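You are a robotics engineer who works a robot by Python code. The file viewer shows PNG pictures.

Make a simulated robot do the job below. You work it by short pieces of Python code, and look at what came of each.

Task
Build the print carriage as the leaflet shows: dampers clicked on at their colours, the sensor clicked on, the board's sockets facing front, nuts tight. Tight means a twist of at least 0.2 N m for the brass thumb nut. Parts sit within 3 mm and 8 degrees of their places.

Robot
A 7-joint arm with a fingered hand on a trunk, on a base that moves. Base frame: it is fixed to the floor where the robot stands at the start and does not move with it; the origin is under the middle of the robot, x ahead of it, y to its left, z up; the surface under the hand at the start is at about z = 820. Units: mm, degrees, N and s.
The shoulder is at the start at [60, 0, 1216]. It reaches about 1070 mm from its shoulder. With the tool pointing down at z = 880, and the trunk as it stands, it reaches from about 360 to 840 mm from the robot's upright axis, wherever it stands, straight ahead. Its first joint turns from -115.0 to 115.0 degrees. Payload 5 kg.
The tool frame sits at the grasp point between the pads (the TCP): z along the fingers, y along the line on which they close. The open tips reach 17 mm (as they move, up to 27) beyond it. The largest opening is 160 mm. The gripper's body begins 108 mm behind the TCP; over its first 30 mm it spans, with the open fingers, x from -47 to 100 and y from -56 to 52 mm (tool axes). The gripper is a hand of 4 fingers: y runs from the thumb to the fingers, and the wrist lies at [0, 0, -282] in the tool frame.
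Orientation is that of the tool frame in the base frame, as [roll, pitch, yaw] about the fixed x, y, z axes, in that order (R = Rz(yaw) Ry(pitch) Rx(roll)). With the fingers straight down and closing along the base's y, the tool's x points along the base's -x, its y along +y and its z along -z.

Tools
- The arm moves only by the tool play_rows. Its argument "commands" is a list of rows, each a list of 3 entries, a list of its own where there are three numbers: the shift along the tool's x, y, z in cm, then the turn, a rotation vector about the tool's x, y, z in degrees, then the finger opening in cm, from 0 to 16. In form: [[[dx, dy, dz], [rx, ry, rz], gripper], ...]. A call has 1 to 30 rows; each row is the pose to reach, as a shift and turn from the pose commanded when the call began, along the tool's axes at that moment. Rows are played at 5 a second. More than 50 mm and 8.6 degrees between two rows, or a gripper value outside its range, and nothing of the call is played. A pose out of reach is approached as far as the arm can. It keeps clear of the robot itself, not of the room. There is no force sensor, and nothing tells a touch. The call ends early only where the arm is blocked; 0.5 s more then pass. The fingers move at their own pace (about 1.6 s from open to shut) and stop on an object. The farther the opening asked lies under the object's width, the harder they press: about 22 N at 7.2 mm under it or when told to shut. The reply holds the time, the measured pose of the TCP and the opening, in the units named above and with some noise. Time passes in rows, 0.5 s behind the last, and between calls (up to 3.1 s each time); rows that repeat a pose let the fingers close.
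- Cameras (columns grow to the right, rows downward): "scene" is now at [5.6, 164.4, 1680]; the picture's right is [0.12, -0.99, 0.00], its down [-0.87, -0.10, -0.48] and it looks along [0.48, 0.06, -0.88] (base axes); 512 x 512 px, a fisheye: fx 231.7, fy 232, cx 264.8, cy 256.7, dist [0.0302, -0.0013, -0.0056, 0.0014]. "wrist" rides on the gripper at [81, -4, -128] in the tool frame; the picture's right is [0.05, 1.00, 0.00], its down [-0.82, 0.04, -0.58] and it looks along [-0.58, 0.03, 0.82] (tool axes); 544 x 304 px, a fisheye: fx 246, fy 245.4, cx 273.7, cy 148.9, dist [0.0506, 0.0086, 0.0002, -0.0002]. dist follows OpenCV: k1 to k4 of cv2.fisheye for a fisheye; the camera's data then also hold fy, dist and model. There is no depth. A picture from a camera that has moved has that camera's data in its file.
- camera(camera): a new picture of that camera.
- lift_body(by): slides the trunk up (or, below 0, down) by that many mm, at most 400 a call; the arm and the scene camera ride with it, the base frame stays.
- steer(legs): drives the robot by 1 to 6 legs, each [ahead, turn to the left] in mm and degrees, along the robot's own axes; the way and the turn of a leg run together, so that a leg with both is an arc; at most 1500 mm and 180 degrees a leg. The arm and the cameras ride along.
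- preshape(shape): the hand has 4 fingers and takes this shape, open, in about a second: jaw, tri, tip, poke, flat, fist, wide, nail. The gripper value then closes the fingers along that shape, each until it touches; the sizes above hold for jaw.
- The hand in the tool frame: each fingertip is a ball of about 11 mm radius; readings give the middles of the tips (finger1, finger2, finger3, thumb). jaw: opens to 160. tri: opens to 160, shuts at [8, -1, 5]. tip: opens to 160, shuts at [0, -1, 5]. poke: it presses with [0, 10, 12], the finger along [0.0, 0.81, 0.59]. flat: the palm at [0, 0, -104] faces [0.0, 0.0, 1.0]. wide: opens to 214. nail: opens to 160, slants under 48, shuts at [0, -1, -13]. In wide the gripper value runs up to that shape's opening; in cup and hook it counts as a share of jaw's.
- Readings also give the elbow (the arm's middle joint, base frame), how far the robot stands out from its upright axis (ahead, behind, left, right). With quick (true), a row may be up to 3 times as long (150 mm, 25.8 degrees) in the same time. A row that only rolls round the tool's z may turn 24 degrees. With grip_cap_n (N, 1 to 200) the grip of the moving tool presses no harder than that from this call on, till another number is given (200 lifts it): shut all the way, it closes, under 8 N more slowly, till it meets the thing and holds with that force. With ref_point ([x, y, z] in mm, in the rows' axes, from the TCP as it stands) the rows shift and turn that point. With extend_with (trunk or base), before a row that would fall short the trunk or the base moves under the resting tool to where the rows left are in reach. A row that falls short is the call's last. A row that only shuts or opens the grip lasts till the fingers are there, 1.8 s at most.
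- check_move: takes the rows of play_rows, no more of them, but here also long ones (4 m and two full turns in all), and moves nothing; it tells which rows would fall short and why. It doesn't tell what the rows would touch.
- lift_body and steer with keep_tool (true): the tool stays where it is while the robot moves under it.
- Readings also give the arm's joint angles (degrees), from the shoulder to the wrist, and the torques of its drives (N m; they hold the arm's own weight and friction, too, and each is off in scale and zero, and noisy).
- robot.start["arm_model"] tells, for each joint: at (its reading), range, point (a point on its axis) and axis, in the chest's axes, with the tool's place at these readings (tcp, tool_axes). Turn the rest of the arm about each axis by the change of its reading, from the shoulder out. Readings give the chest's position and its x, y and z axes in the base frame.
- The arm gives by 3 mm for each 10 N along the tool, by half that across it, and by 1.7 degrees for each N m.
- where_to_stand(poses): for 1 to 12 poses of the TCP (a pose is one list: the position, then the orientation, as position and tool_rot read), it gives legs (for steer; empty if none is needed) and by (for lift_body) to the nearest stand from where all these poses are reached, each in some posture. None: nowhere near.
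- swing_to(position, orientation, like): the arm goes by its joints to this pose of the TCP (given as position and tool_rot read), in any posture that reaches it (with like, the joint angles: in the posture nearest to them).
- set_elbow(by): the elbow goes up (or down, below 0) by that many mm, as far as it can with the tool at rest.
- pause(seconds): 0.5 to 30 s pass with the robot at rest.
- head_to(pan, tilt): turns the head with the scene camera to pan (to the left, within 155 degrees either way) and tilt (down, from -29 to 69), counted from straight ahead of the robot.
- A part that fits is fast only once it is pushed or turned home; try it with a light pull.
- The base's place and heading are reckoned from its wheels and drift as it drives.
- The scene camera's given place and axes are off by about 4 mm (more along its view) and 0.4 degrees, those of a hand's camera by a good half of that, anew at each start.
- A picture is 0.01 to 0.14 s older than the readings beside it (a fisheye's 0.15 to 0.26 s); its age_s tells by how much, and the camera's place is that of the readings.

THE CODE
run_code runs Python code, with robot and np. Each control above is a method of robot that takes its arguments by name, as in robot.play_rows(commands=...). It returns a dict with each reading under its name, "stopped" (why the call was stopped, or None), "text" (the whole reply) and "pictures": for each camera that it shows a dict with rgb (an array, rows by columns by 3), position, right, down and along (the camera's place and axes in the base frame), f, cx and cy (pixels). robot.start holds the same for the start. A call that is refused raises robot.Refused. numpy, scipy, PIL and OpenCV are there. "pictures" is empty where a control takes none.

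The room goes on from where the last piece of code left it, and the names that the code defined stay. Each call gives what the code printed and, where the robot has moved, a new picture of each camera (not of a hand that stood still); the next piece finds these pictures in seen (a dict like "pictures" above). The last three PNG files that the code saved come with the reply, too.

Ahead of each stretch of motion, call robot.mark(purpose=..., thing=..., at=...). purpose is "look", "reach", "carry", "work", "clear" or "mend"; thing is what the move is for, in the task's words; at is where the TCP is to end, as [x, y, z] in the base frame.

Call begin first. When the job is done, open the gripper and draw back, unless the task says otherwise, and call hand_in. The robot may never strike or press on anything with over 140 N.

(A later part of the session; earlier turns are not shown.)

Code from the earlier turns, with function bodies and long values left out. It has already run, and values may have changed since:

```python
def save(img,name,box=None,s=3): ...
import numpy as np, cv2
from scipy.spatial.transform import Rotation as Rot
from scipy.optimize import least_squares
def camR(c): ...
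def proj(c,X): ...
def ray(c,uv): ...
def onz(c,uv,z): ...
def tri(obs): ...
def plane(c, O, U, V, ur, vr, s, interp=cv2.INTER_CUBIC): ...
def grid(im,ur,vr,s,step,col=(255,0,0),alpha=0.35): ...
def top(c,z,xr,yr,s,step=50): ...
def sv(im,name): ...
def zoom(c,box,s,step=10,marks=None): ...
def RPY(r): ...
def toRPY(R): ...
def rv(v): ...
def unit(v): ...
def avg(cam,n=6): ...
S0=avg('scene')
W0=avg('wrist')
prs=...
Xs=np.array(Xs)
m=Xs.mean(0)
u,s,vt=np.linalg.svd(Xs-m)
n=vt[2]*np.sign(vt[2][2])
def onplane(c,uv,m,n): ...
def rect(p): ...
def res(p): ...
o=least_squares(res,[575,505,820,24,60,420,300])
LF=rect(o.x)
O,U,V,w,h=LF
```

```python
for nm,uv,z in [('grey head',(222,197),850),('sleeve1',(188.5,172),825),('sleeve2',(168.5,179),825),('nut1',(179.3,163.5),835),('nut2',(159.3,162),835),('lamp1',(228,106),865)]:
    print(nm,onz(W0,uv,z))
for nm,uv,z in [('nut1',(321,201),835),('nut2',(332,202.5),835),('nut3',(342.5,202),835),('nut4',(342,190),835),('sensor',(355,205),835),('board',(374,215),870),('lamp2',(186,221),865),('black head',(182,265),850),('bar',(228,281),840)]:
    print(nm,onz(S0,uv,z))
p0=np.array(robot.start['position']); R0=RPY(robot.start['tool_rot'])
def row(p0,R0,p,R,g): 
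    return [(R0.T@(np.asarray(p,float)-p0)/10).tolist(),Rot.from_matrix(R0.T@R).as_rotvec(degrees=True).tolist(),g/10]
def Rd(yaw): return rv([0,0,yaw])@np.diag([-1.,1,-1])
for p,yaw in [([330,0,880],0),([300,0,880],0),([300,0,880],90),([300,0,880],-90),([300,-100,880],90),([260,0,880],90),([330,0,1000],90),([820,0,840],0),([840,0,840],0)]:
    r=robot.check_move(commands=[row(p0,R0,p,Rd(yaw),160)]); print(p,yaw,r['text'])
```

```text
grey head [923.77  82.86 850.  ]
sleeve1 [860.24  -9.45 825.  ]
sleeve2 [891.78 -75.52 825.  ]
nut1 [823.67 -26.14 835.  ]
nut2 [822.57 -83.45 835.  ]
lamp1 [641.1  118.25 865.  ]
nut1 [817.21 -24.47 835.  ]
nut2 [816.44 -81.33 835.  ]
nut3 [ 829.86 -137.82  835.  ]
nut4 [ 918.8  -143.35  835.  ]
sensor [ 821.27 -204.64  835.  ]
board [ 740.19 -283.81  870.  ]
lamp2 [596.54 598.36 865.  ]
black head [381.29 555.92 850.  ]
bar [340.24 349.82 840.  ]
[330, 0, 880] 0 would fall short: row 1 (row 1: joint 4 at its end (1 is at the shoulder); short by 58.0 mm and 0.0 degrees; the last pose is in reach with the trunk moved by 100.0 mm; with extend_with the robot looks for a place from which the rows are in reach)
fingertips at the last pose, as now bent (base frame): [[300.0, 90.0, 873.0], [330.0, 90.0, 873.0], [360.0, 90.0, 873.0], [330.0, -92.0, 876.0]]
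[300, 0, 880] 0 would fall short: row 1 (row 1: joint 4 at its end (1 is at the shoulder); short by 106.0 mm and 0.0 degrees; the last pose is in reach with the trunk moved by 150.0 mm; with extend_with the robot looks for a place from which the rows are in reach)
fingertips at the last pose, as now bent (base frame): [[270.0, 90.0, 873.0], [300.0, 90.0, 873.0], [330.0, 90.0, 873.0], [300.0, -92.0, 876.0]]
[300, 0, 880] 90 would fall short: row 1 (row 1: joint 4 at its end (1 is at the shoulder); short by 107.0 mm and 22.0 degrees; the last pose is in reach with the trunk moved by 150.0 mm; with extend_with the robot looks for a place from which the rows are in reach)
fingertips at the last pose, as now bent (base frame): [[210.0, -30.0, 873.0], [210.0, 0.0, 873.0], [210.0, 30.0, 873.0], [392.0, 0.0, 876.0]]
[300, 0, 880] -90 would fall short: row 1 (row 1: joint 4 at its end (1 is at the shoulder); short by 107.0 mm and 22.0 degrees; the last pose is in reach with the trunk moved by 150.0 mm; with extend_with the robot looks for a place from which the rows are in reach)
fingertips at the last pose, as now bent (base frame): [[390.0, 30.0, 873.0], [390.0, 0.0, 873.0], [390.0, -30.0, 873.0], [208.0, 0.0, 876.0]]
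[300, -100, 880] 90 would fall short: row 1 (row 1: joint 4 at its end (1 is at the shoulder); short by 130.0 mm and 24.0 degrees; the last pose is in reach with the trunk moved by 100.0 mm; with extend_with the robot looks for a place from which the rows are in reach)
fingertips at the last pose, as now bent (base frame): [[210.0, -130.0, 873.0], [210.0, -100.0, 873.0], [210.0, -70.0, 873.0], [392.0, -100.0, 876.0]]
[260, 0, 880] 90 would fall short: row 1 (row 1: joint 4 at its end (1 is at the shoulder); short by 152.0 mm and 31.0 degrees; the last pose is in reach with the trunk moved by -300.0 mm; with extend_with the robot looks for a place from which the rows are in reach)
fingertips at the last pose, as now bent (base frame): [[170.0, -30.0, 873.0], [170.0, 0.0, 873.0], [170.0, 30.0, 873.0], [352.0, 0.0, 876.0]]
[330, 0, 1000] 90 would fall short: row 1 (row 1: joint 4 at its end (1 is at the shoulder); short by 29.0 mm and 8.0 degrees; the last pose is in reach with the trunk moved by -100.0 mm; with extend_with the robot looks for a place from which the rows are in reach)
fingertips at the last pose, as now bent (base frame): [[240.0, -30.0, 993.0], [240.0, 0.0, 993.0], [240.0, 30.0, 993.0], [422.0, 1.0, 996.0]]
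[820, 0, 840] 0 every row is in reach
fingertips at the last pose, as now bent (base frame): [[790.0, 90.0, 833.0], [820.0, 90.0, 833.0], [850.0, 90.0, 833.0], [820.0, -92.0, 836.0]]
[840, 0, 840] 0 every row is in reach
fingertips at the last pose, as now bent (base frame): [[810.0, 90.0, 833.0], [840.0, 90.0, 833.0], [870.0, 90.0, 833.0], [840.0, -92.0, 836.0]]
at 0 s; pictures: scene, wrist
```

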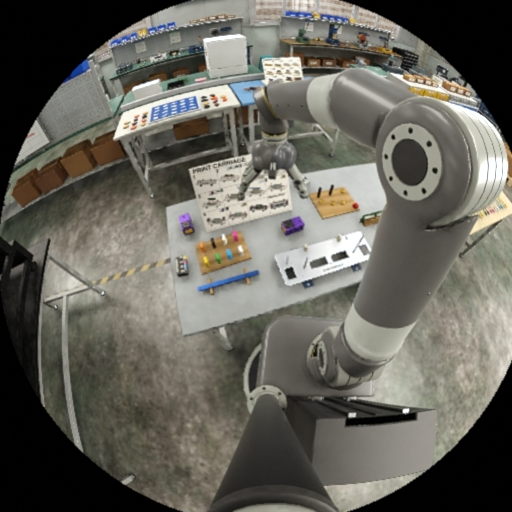

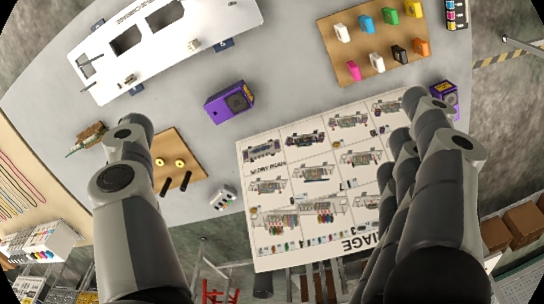

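```python
lib2=r'''
AM=robot.start['arm_model']
Q0=np.array(AM['at']); QR=np.array(AM['range']); PT=np.array(AM['point']); AX=np.array([unit(a) for a in AM['axis']])
TA=np.array(AM['tool_axes']).T; T0=np.array(AM['tcp'])
def fk(q,full=False):
    R=np.eye(3); t=np.zeros(3); pts=[]; axs=[]
    for i in range(7):
        pts.append(R@PT[i]+t); axs.append(R@AX[i])
        Ri=rv(AX[i]*(q[i]-Q0[i])); t=R@(PT[i]-Ri@PT[i])+t; R=R@Ri
    if full: return R@T0+t,R@TA,np.array(pts),np.array(axs)
    return R@T0+t,R@TA
def jac(q):
    p,R,pts,axs=fk(q,True)
    return np.vstack([np.cross(axs,p-pts).T,axs.T])
'''
open('lib2.py','w').write(lib2); exec(lib2)
for q4 in [2,10,20,30,40,50,120,130,140,147]:
    q=Q0.copy(); q[3]=q4; p,R,pts,axs=fk(q,True); print(q4,np.linalg.norm(pts[5]-pts[1]))
far={'grey':(924,83),'sl2':(892,-75),'nut4':(919,-143),'lamp2':(597,598),'black':(381,556)}
near={'lampL':(440,120),'studL':(440,48),'d1':(455,20),'d4':(475,-25),'studR':(527,-157)}
for S in [(140,-20),(150,-20),(160,-20),(150,-60),(165,-60),(165,-100),(170,-150),(165,0),(160,60),(160,120),(170,200),(180,250)]:
    print(S,{k:int(np.hypot(v[0]-S[0],v[1]-S[1])) for k,v in {**far,**near}.items()})
```

```text
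2 781.2049067082743
10 783.8628605441763
20 781.8155770744933
30 773.8185970242348
40 759.9327945853402
50 740.2638717970402
120 458.4256858727173
130 401.26300088558787
140 341.0494256004188
147 297.3301724218375
(140, -20) {'grey': 790, 'sl2': 754, 'nut4': 788, 'lamp2': 768, 'black': 624, 'lampL': 331, 'studL': 307, 'd1': 317, 'd4': 335, 'studR': 410}
(150, -20) {'grey': 780, 'sl2': 744, 'nut4': 778, 'lamp2': 762, 'black': 620, 'lampL': 322, 'studL': 297, 'd1': 307, 'd4': 325, 'studR': 401}
(160, -20) {'grey': 770, 'sl2': 734, 'nut4': 768, 'lamp2': 756, 'black': 616, 'lampL': 313, 'studL': 288, 'd1': 297, 'd4': 315, 'studR': 391}
(150, -60) {'grey': 787, 'sl2': 742, 'nut4': 773, 'lamp2': 795, 'black': 657, 'lampL': 341, 'studL': 309, 'd1': 315, 'd4': 326, 'studR': 389}
(165, -60) {'grey': 772, 'sl2': 727, 'nut4': 758, 'lamp2': 787, 'black': 652, 'lampL': 328, 'studL': 295, 'd1': 300, 'd4': 311, 'studR': 374}
(165, -100) {'grey': 780, 'sl2': 727, 'nut4': 755, 'lamp2': 820, 'black': 690, 'lampL': 352, 'studL': 312, 'd1': 313, 'd4': 318, 'studR': 366}
(170, -150) {'grey': 789, 'sl2': 725, 'nut4': 749, 'lamp2': 861, 'black': 736, 'lampL': 381, 'studL': 334, 'd1': 331, 'd4': 329, 'studR': 357}
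(165, 0) {'grey': 763, 'sl2': 730, 'nut4': 767, 'lamp2': 737, 'black': 596, 'lampL': 300, 'studL': 279, 'd1': 290, 'd4': 311, 'studR': 394}
(160, 60) {'grey': 764, 'sl2': 744, 'nut4': 785, 'lamp2': 693, 'black': 543, 'lampL': 286, 'studL': 280, 'd1': 297, 'd4': 326, 'studR': 426}
(160, 120) {'grey': 764, 'sl2': 757, 'nut4': 803, 'lamp2': 647, 'black': 488, 'lampL': 280, 'studL': 289, 'd1': 311, 'd4': 346, 'studR': 459}
(170, 200) {'grey': 763, 'sl2': 772, 'nut4': 823, 'lamp2': 583, 'black': 413, 'lampL': 281, 'studL': 309, 'd1': 337, 'd4': 379, 'studR': 504}
(180, 250) {'grey': 762, 'sl2': 782, 'nut4': 837, 'lamp2': 543, 'black': 366, 'lampL': 290, 'studL': 329, 'd1': 358, 'd4': 403, 'studR': 534}
at 0 s; pictures: none, as the robot has not moved
```

```python
print('foot',onz(S0,(230,348),0),onz(S0,(222,327),0),onz(S0,(222,327),200))
print('base rim',onz(S0,[(243,380),(247,360),(260,343)],250),onz(S0,[(243,380),(247,360),(260,343)],350))
print('chest',onz(S0,[(282,315),(268,325),(340,321),(258,385)],1050))
lib3=r'''
from scipy.spatial.transform import Slerp
ST={}
LOG=[]
def sync(r):
    ST['p']=np.array(r['position'],float); ST['R']=RPY(r['tool_rot']); ST['r']=r
def brief(r):
    print('t',r.get('clock'),'pos',r.get('position'),'rot',r.get('tool_rot'),'grip',r.get('grip_width'),'stopped',r.get('stopped'))
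    print('   q',r.get('joint angles'),'tau',r.get('joint torques'),'trunk',r.get('trunk travel left (down, up)'))
def path(wps,p0=None,R0=None,g0=None,v=40.,w=7.5,ease=True):
    # wps: list of (p,R,g[,v]); rows evenly along a polyline
    p0=ST['p'] if p0 is None else p0; R0=ST['R'] if R0 is None else R0; g0=ST['g'] if g0 is None else g0
    out=[]
    for wp in wps:
        p=p0 if wp[0] is None else np.asarray(wp[0],float); R=R0 if wp[1] is None else wp[1]; g=g0 if wp[2] is None else wp[2]
        vv=wp[3] if len(wp)>3 else v
        d=Rot.from_matrix(R0.T@R).as_rotvec(degrees=True)
        ww=20. if (np.hypot(d[0],d[1])<1e-6 and np.linalg.norm(p-p0)<1e-6) else w
        n=max(1,int(np.ceil(max(np.linalg.norm(p-p0)/vv,np.linalg.norm(d)/ww)-1e-9)))
        for i in range(1,n+1):
            t=i/n; out.append((p0+(p-p0)*t,R0@rv(d*t),g0+(g-g0)*t))
        p0,R0,g0=p,R,g
    return out
def rows_of(P):
    p0,R0=ST['p'],ST['R']
    return [[(R0.T@(p-p0)/10).tolist(),Rot.from_matrix(R0.T@R).as_rotvec(degrees=True).tolist(),float(g)/10] for p,R,g in P]
def check(P):
    P=P if len(P)<=30 else [P[int(round(i))] for i in np.linspace(0,len(P)-1,30)]
    return robot.check_move(commands=rows_of(P))['text'].split('fingertips at')[0]
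def play(P,quiet=False,**kw):
    r=None
    nch=int(np.ceil(len(P)/30)); k=int(np.ceil(len(P)/nch))
    for i in range(0,len(P),k):
        ch=P[i:i+k]
        r=robot.play_rows(commands=rows_of(ch),**kw); ST['r']=r
        LOG.append((ch[-1],{a:b for a,b in r.items() if a!='pictures'}))
        err=np.array(r['position'])-ch[-1][0]
        if r['stopped']:
            print('STOPPED',r['text']); sync(r); ST['g']=ch[-1][2]; return r
        ST['p'],ST['R'],ST['g']=ch[-1][0].copy(),ch[-1][1].copy(),ch[-1][2]
    if not quiet:
        brief(r); print('   err',err,'rot err',Rot.from_matrix(RPY(r['tool_rot'])@ST['R'].T).as_rotvec(degrees=True))
    return r
def go(*wps,v=40.,w=7.5,**kw): return play(path(wps,v=v,w=w),**kw)
PIC={}
def shot(name,n=4,cam='wrist'):
    c=avg(cam,n); r=ST['r']; c['tp']=np.array(r['position']); c['tR']=RPY(r['tool_rot']); c['cp']=ST['p'].copy(); c['cR']=ST['R'].copy(); c['q']=r['joint angles']; c['tips']=r.get('fingertips'); c['g']=r.get('grip_width'); PIC[name]=c; return c
'''
open('lib3.py','w').write(lib3); exec(lib3)
sync(robot.start); ST['g']=160.
# the wrist camera in the tool frame
CW_p=R0.T@(W0['position']-p0); CW_R=R0.T@camR(W0); print(CW_p,CW_R)
```

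```text
foot [161.03 431.84   0.  ] [305.69 515.3    0.  ] [269.97 473.52 200.  ]
base rim [[-43.65 287.08 250.  ]
 [ 79.76 279.67 250.  ]
 [193.28 215.41 250.  ]] [[-40.2  278.5  350.  ]
 [ 74.58 271.61 350.  ]
 [180.15 211.84 350.  ]]
chest [[ 172.9   135.71 1050.  ]
 [ 140.35  171.22 1050.  ]
 [ 169.3   -30.9  1050.  ]
 [ -24.04  178.45 1050.  ]]
[  81.1    -2.18 -127.3 ] [[ 0.05 -0.82 -0.58]
 [ 1.    0.04  0.03]
 [ 0.   -0.58  0.82]]
at 0 s; pictures: none, as the robot has not moved
```

```python
O,U,V,w,h=LF; N=np.cross(U,V)
def leafpose(u,v,d,roll=0):
    Rc=np.array([-U,V,-N]).T
    assert np.linalg.det(Rc)>0
    R=Rc@CW_R.T; p=O+U*u+V*v+N*d-R@CW_p
    return p,R
pA,RA=leafpose(310,140,220); print(pA,toRPY(RA),(pA-O)@N)
robot.mark(purpose='look',thing='leaflet',at=pA.tolist())
r=robot.steer(legs=[[90,-12]]); print(r['text']); sync(r)
S1=shot('S1',4,'scene'); W1=shot('W1')
print(check(path([(pA,RA,160)])))
sv(top(S1,815,(250,1050),(-450,700),1.2),'a.png')
sv(top(W1,815,(250,1050),(-450,700),1.2),'b.png')
```

```text
[710.75 220.65 971.47] [ 178.42   26.22 -157.74] 69.2311328630291
clock: 1.8
position: [627.3, 83.9, 1187.6]
tool_rot: [180.0, 0.0, 168.0]
grip_width: 160.1
shape: jaw
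fingertips: [[30.6, 89.8, 5.7], [-0.2, 90.8, 6.2], [-30.3, 90.1, 6.1], [0.2, -92.1, 3.9]]
joint angles: [-9.1, 11.5, 17.4, 102.2, -26.1, 79.0, -84.7]
joint torques: [0.02, -18.1, 0.72, -11.95, 0.03, -0.17, 0.17]
elbow: [263.0, -17.9, 1589.5]
trunk travel left (down, up): [-825.0, 165.0]
robot x, y, heading: [86.2, -10.3, -12.1]
stands out: [558.0, 302.0, 345.0, 345.0]
chest position: [89.7, -8.7, 1216.2]
chest axes: [[0.978, -0.2087, -0.0003], [0.2087, 0.978, -0.0001], [0.0003, 0.0, 1.0]]
head pan, tilt: [6.6, 61.1]
every row is in reach
at 2 s; pictures: scene, wrist, a.png, b.png
```

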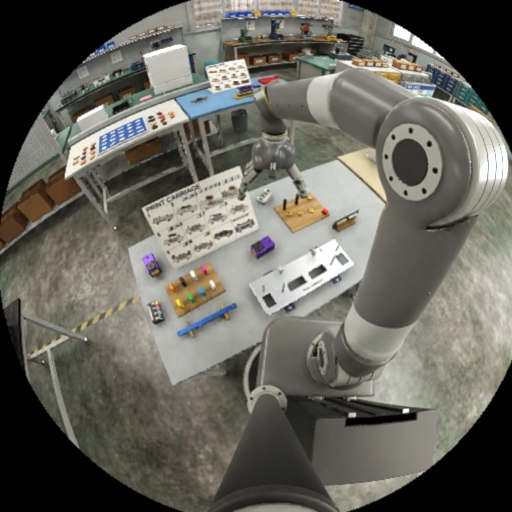

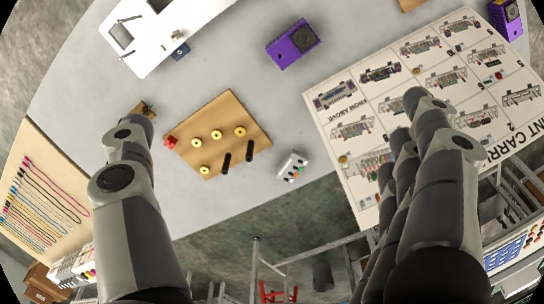

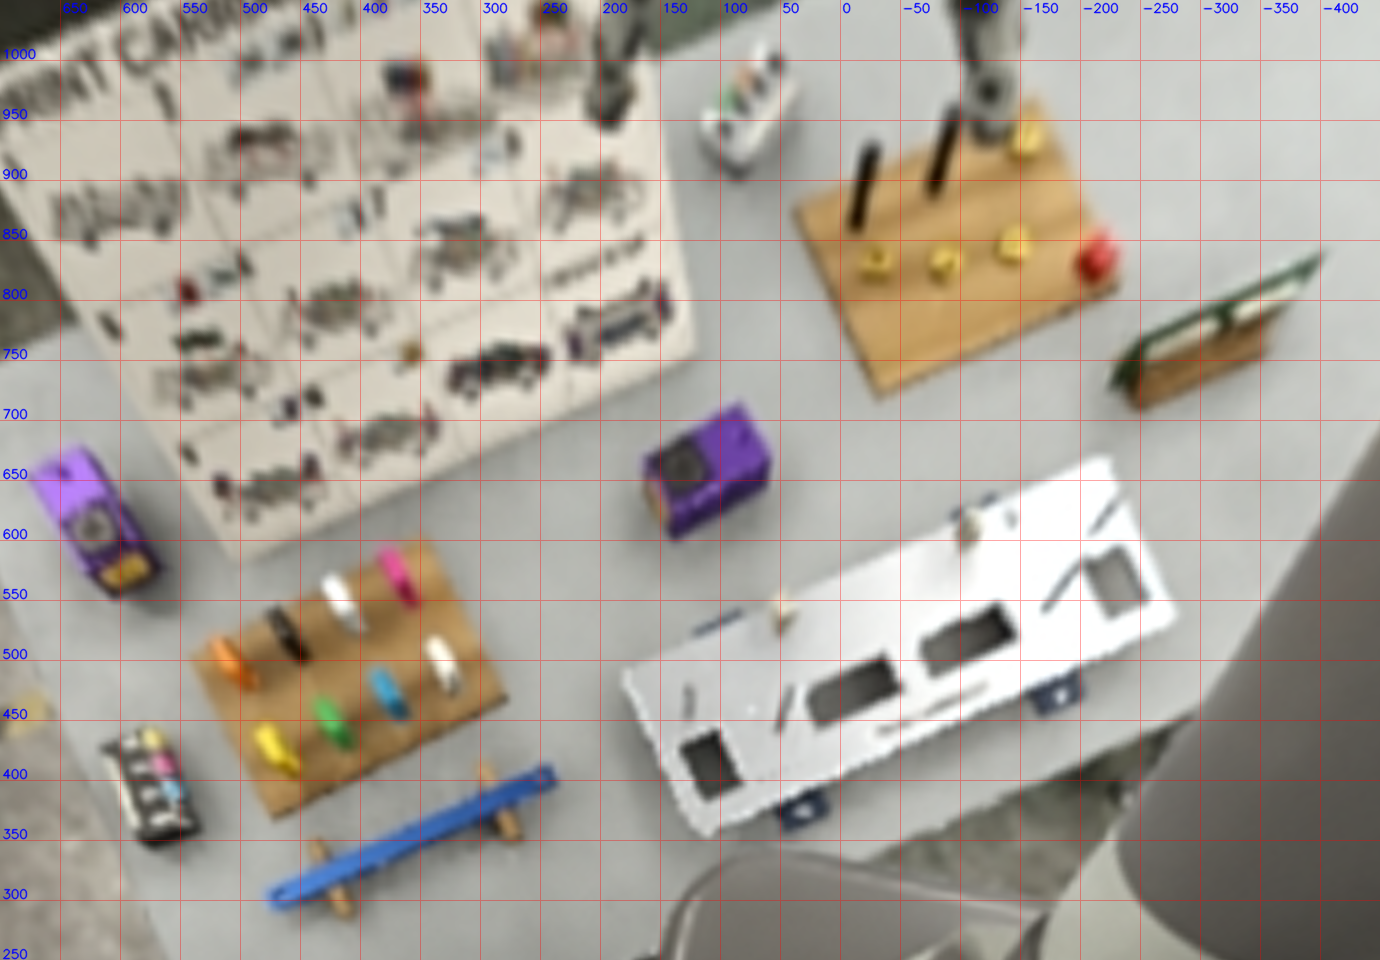

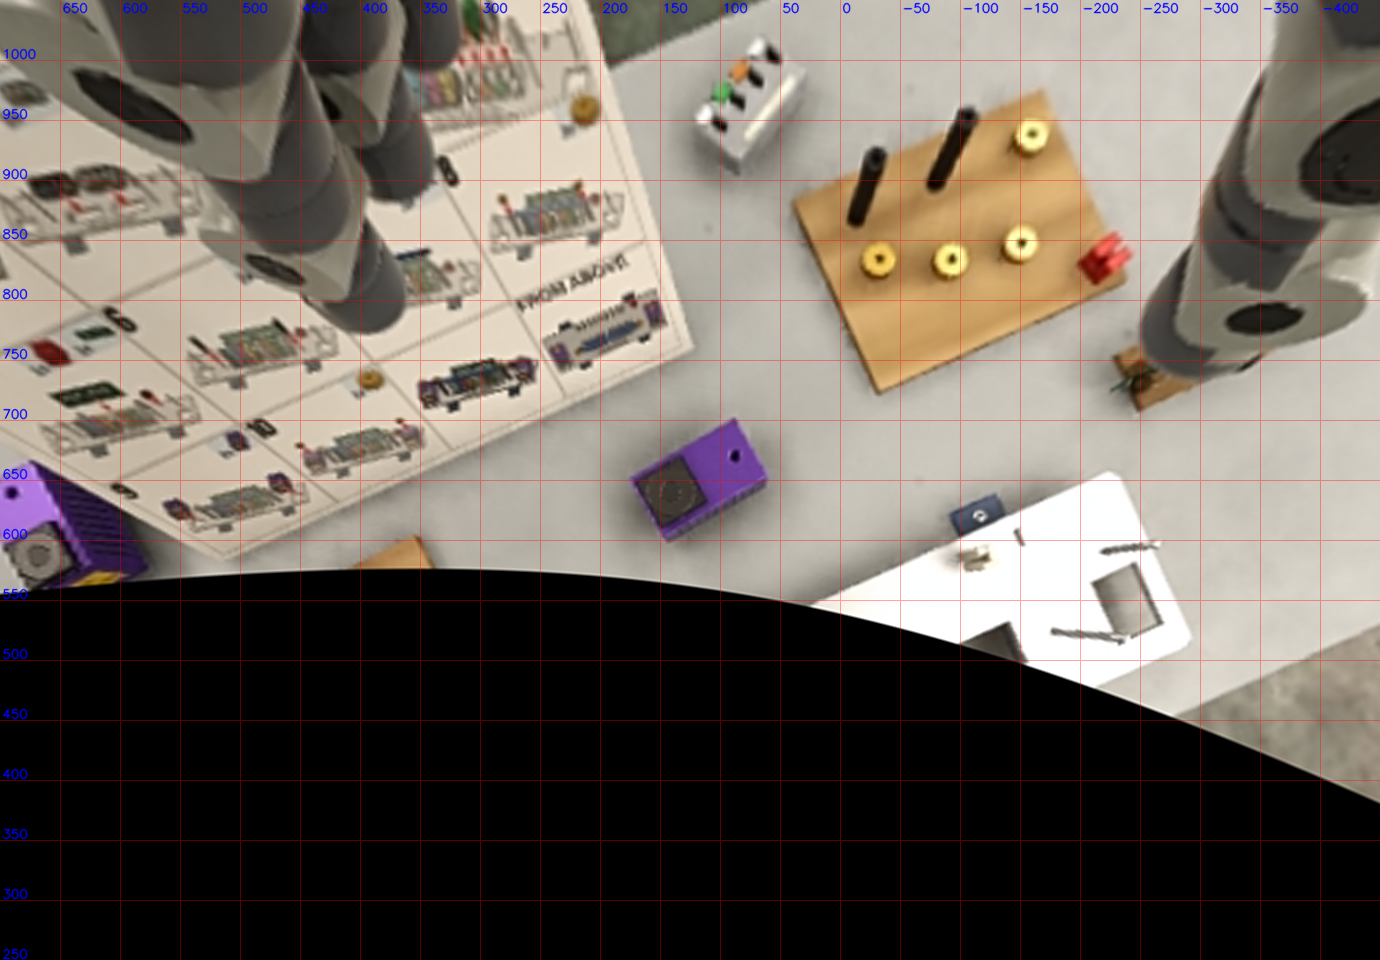

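```python
pA,RA=leafpose(305,140,205)
P=path([(pA,RA,160)])
print(min(min((p+R@np.array(t)-O)@N for t in [(-30,91,17),(-41,91,6),(0,-93,15),(-50,50,-60)]) for p,R,g in P))
r=play(P)
L1=shot('L1',8)
sv(plane(L1,O,U,V,(190,425),(290,-5),4.6),'a.png')
```

```text
20.419487591820694
t 3.8 pos [720.2, 230.4, 963.8] rot [178.2, 26.0, -157.7] grip 160.1 stopped None
   q [-25.3, 33.8, 12.1, 112.3, -32.7, 11.2, -65.3] tau [-1.13, -23.77, 1.51, -8.68, 0.11, -0.92, 0.18] trunk [-825.0, 165.0]
   err [-0.27 -0.46 -0.52] rot err [0.1  0.27 0.13]
at 4 s; pictures: scene, wrist, a.png
```

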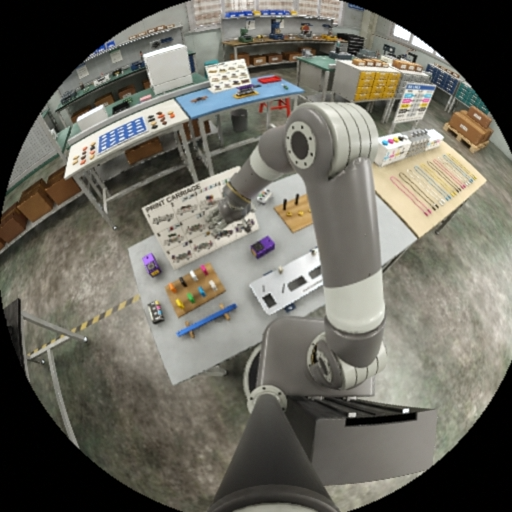

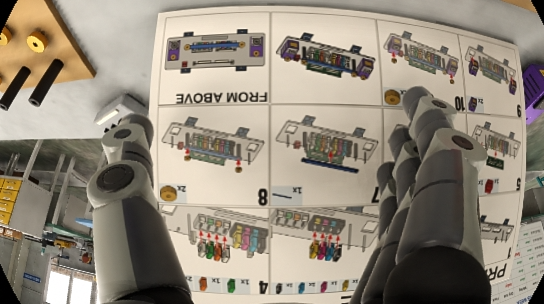

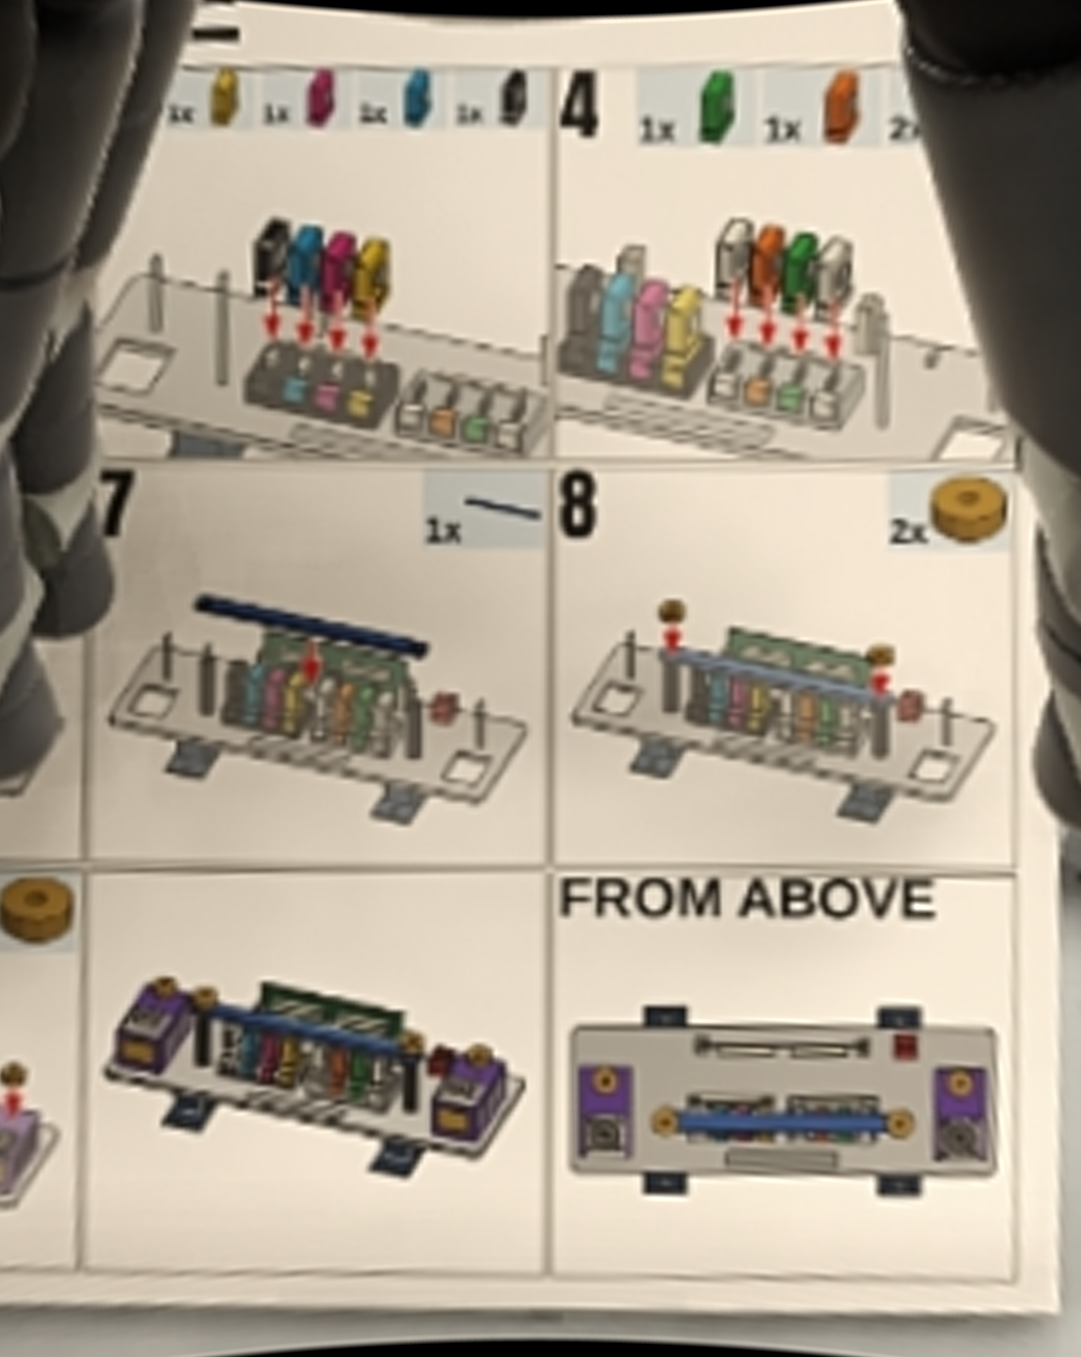

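```python
pB,RB=leafpose(110,145,205)
robot.mark(purpose='look',thing='leaflet',at=pB.tolist())
r=go((pB,RB,160))
L2=shot('L2',8)
sv(plane(L2,O,U,V,(-5,230),(290,-5),4.6),'a.png')
sv(plane(L1,O,U,V,(205,415),(280,185),7),'b.png')
sv(plane(L1,O,U,V,(205,415),(95,15),7),'c.png')
```

```text
t 5.2 pos [638.5, 408.4, 968.7] rot [178.4, 26.1, -157.7] grip 160.1 stopped None
   q [-58.4, 35.8, -1.9, 106.1, -33.3, 17.3, -45.4] tau [-0.87, -25.41, -0.72, -9.62, -0.16, -1.0, 0.09] trunk [-825.0, 165.0]
   err [ 0.19  0.68 -0.02] rot err [-0.03  0.11  0.04]
at 5 s; pictures: scene, wrist, a.png, b.png, c.png
```

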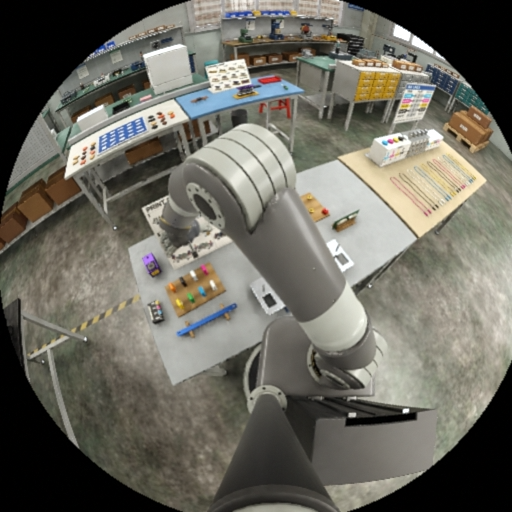

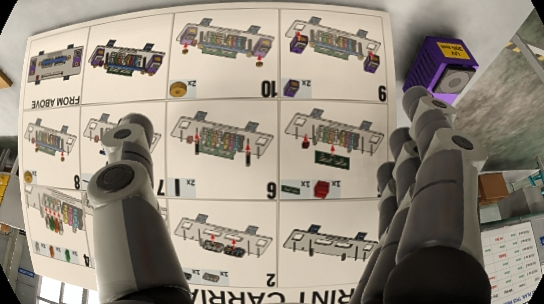

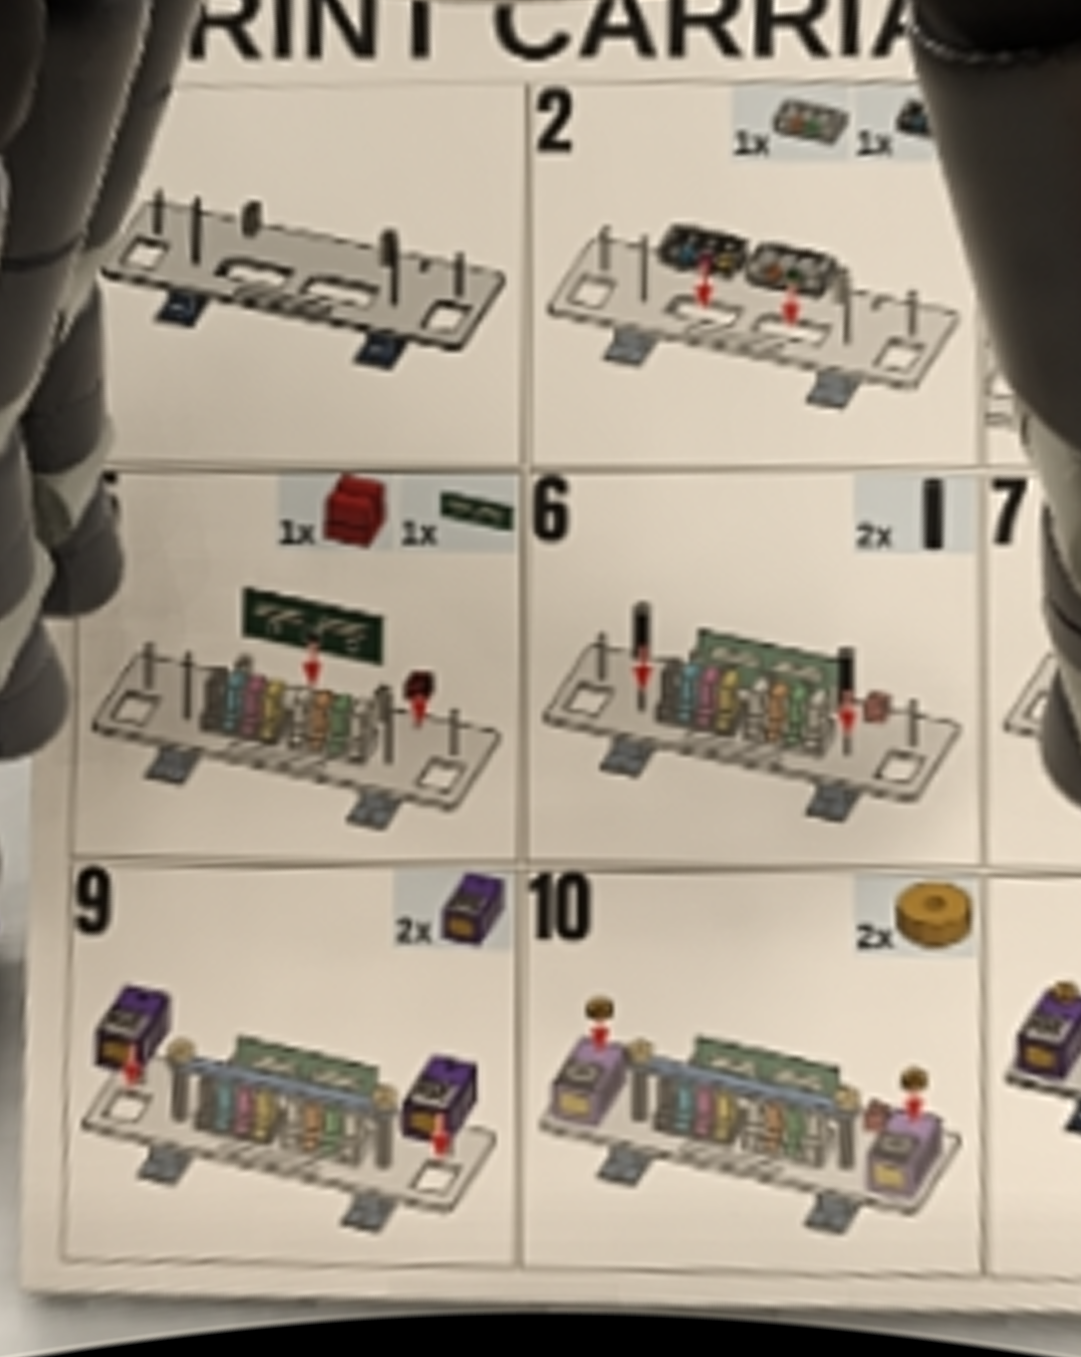

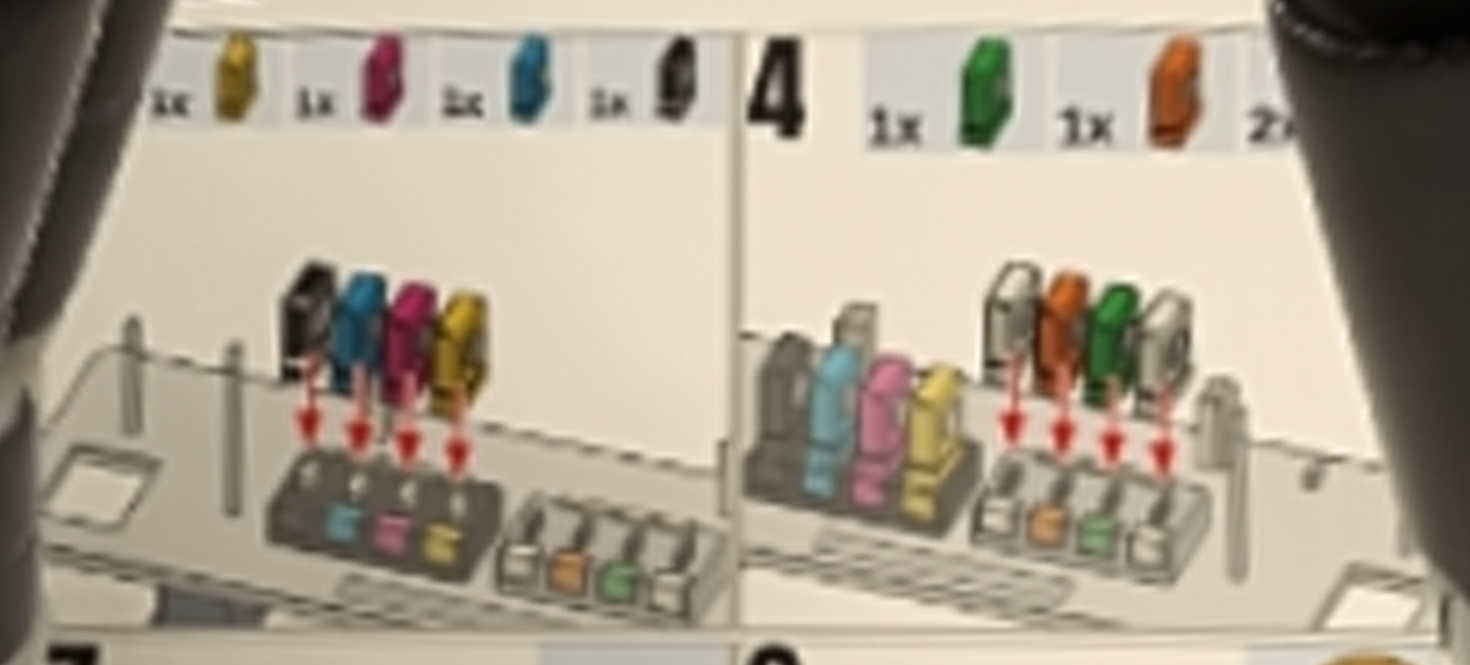

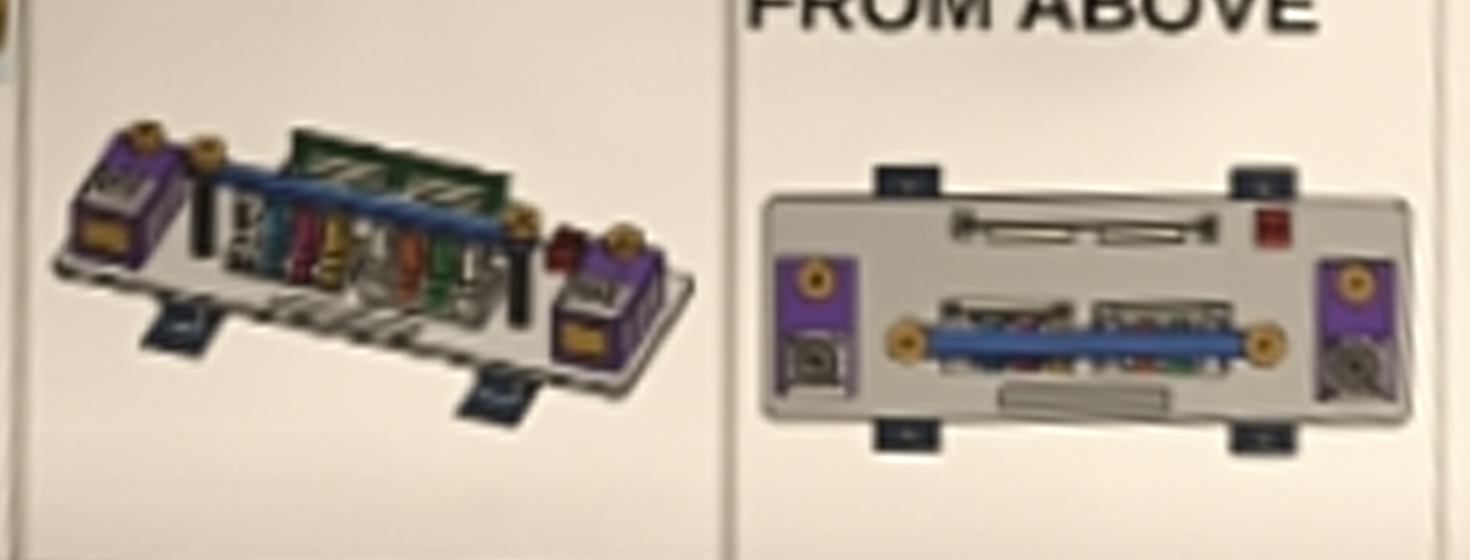

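```python
def sharp(im,s,a=0.9):
    f=im.astype(np.float32); return np.clip(f+a*(f-cv2.GaussianBlur(f,(0,0),s)),0,255).astype(np.uint8)
def gam(im,g=0.6): return (255*(im/255.)**g).astype(np.uint8)
sv(gam(sharp(plane(L2,O,U,V,(10,210),(275,195),7.5,cv2.INTER_LANCZOS4),6),0.75),'a.png')
sv(gam(sharp(plane(L2,O,U,V,(10,110),(190,105),13,cv2.INTER_LANCZOS4),10),0.7),'b.png')
sv(gam(sharp(plane(L1,O,U,V,(310,412),(75,25),14,cv2.INTER_LANCZOS4),10),0.7),'c.png')
```

```text
at 5 s; pictures: a.png, b.png, c.png
```

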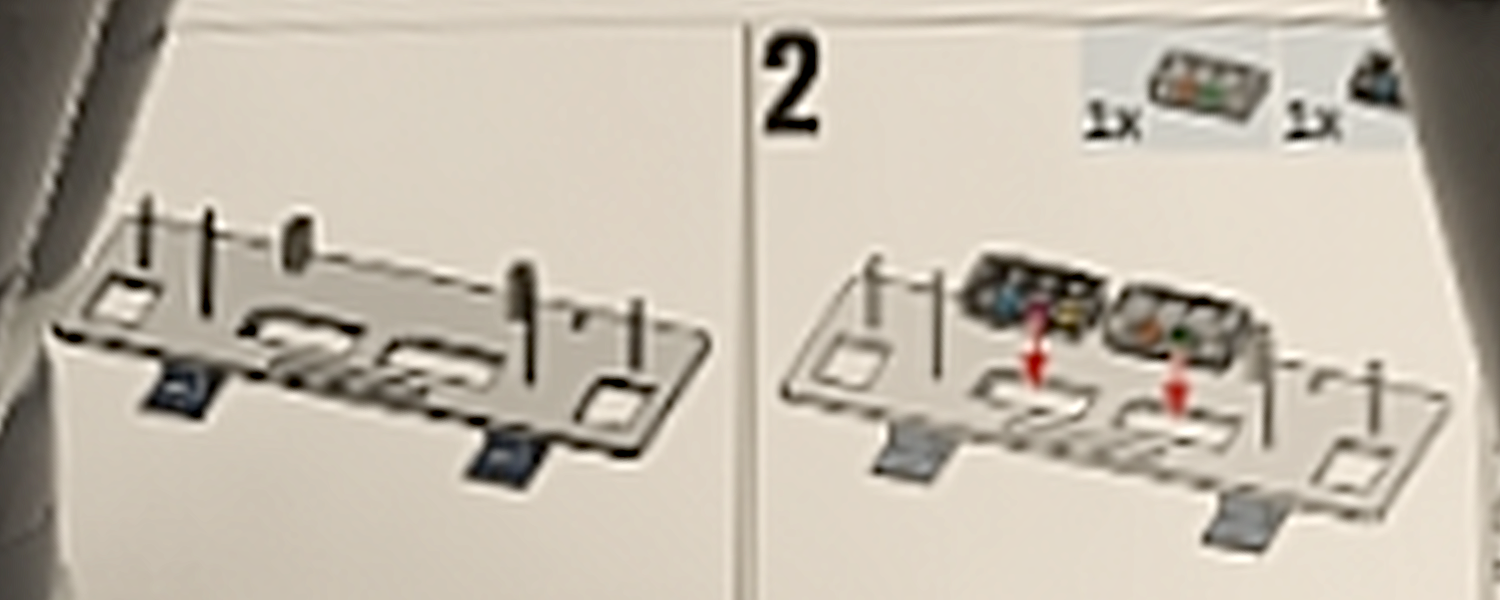

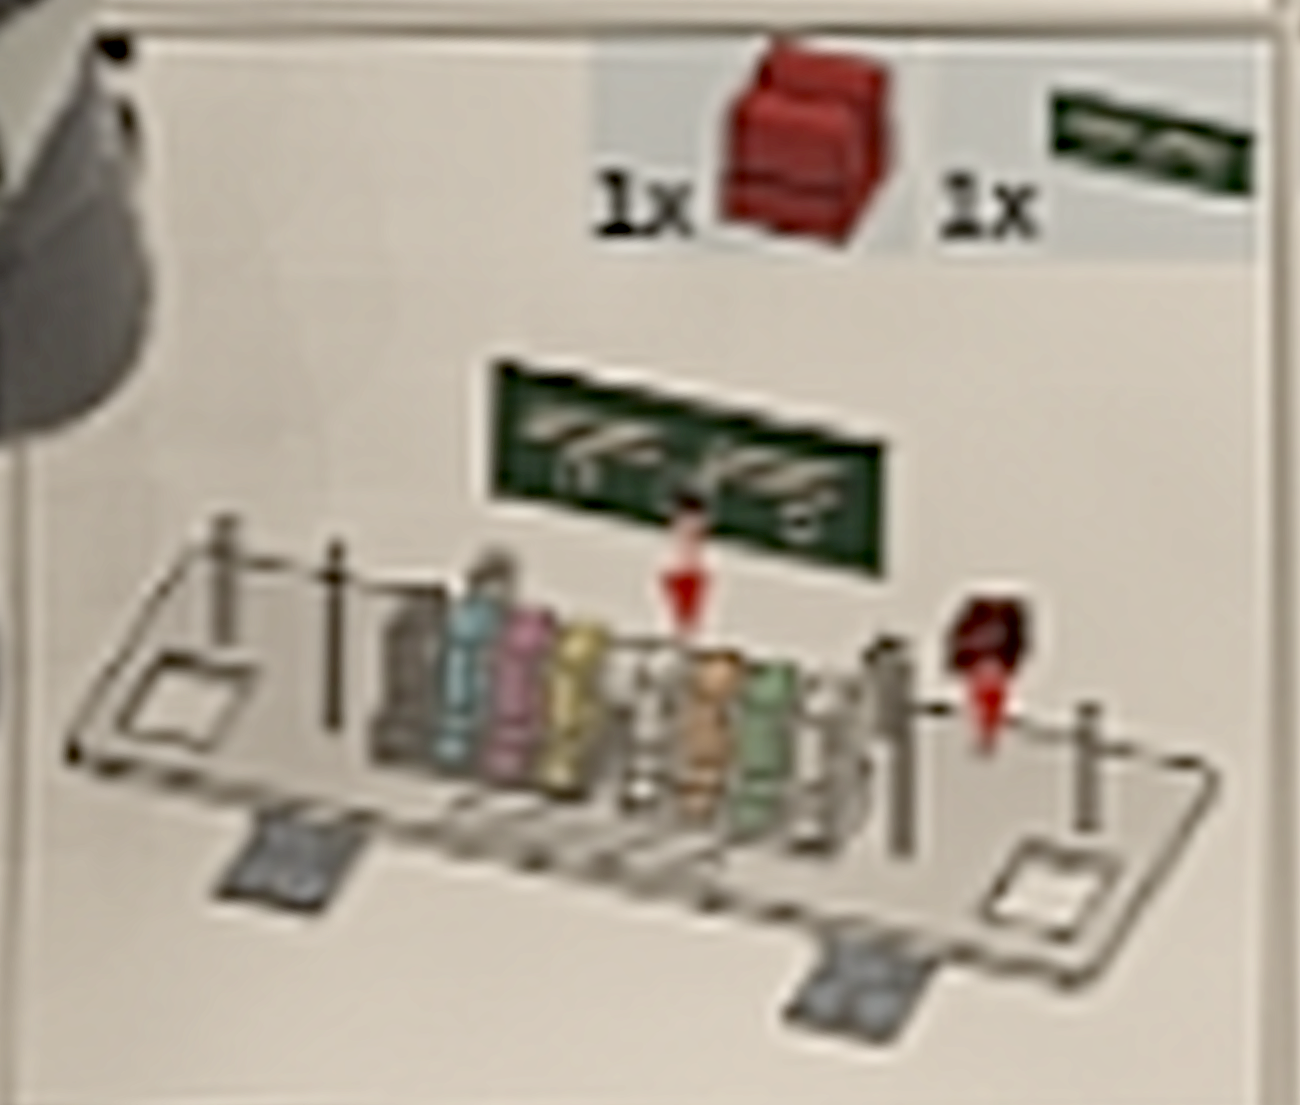

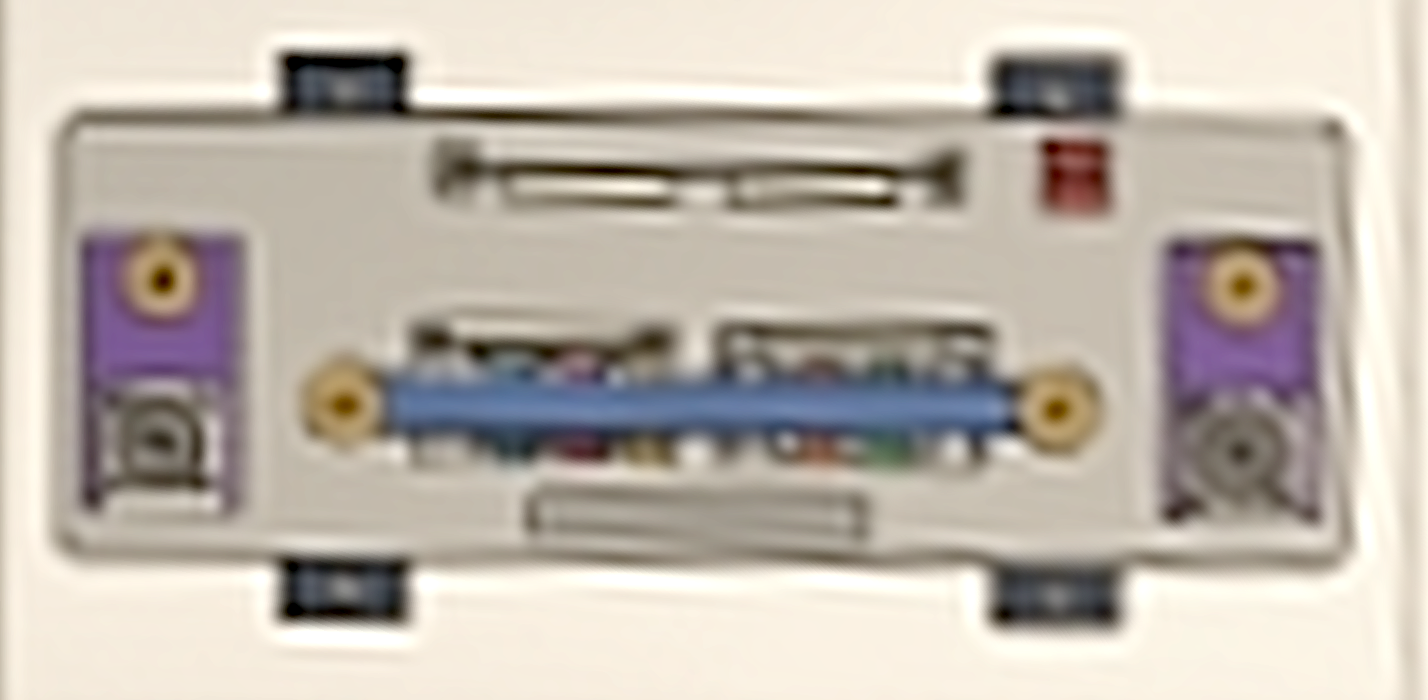

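```python
robot.mark(purpose='reach',thing='black print head',at=[381,556,845])
r=go(([440,500,985],Rd(21),140))
H0=shot('H0')
r=go(([378,555,930],Rd(20),120))
H1=shot('H1')
sv(zoom(H0,(0,0,544,304),2.8,0)[::-1,::-1],'a.png')
sv(zoom(H1,(0,0,544,304),2.8,0)[::-1,::-1],'b.png')
```

```text
t 6.9 pos [441.0, 498.9, 984.9] rot [-179.8, 0.1, -159.2] grip 139.5 stopped None
   q [-63.6, 39.4, 12.9, 91.9, -26.5, 58.5, -58.0] tau [-0.13, -25.97, 2.5, -10.08, 0.01, -0.4, 0.05] trunk [-825.0, 165.0]
   err [ 1.  -1.1 -0.1] rot err [-0.15 -0.16 -0.2 ]
t 8.0 pos [378.8, 556.0, 931.2] rot [-179.9, 0.0, -160.2] grip 124.2 stopped None
   q [-71.9, 47.3, 12.4, 86.7, -27.1, 55.3, -47.7] tau [-0.3, -28.7, 2.56, -9.79, 0.04, -0.27, 0.04] trunk [-825.0, 165.0]
   err [0.8 1.  1.2] rot err [-0.09 -0.03 -0.2 ]
at 8 s; pictures: scene, wrist, a.png, b.png
```

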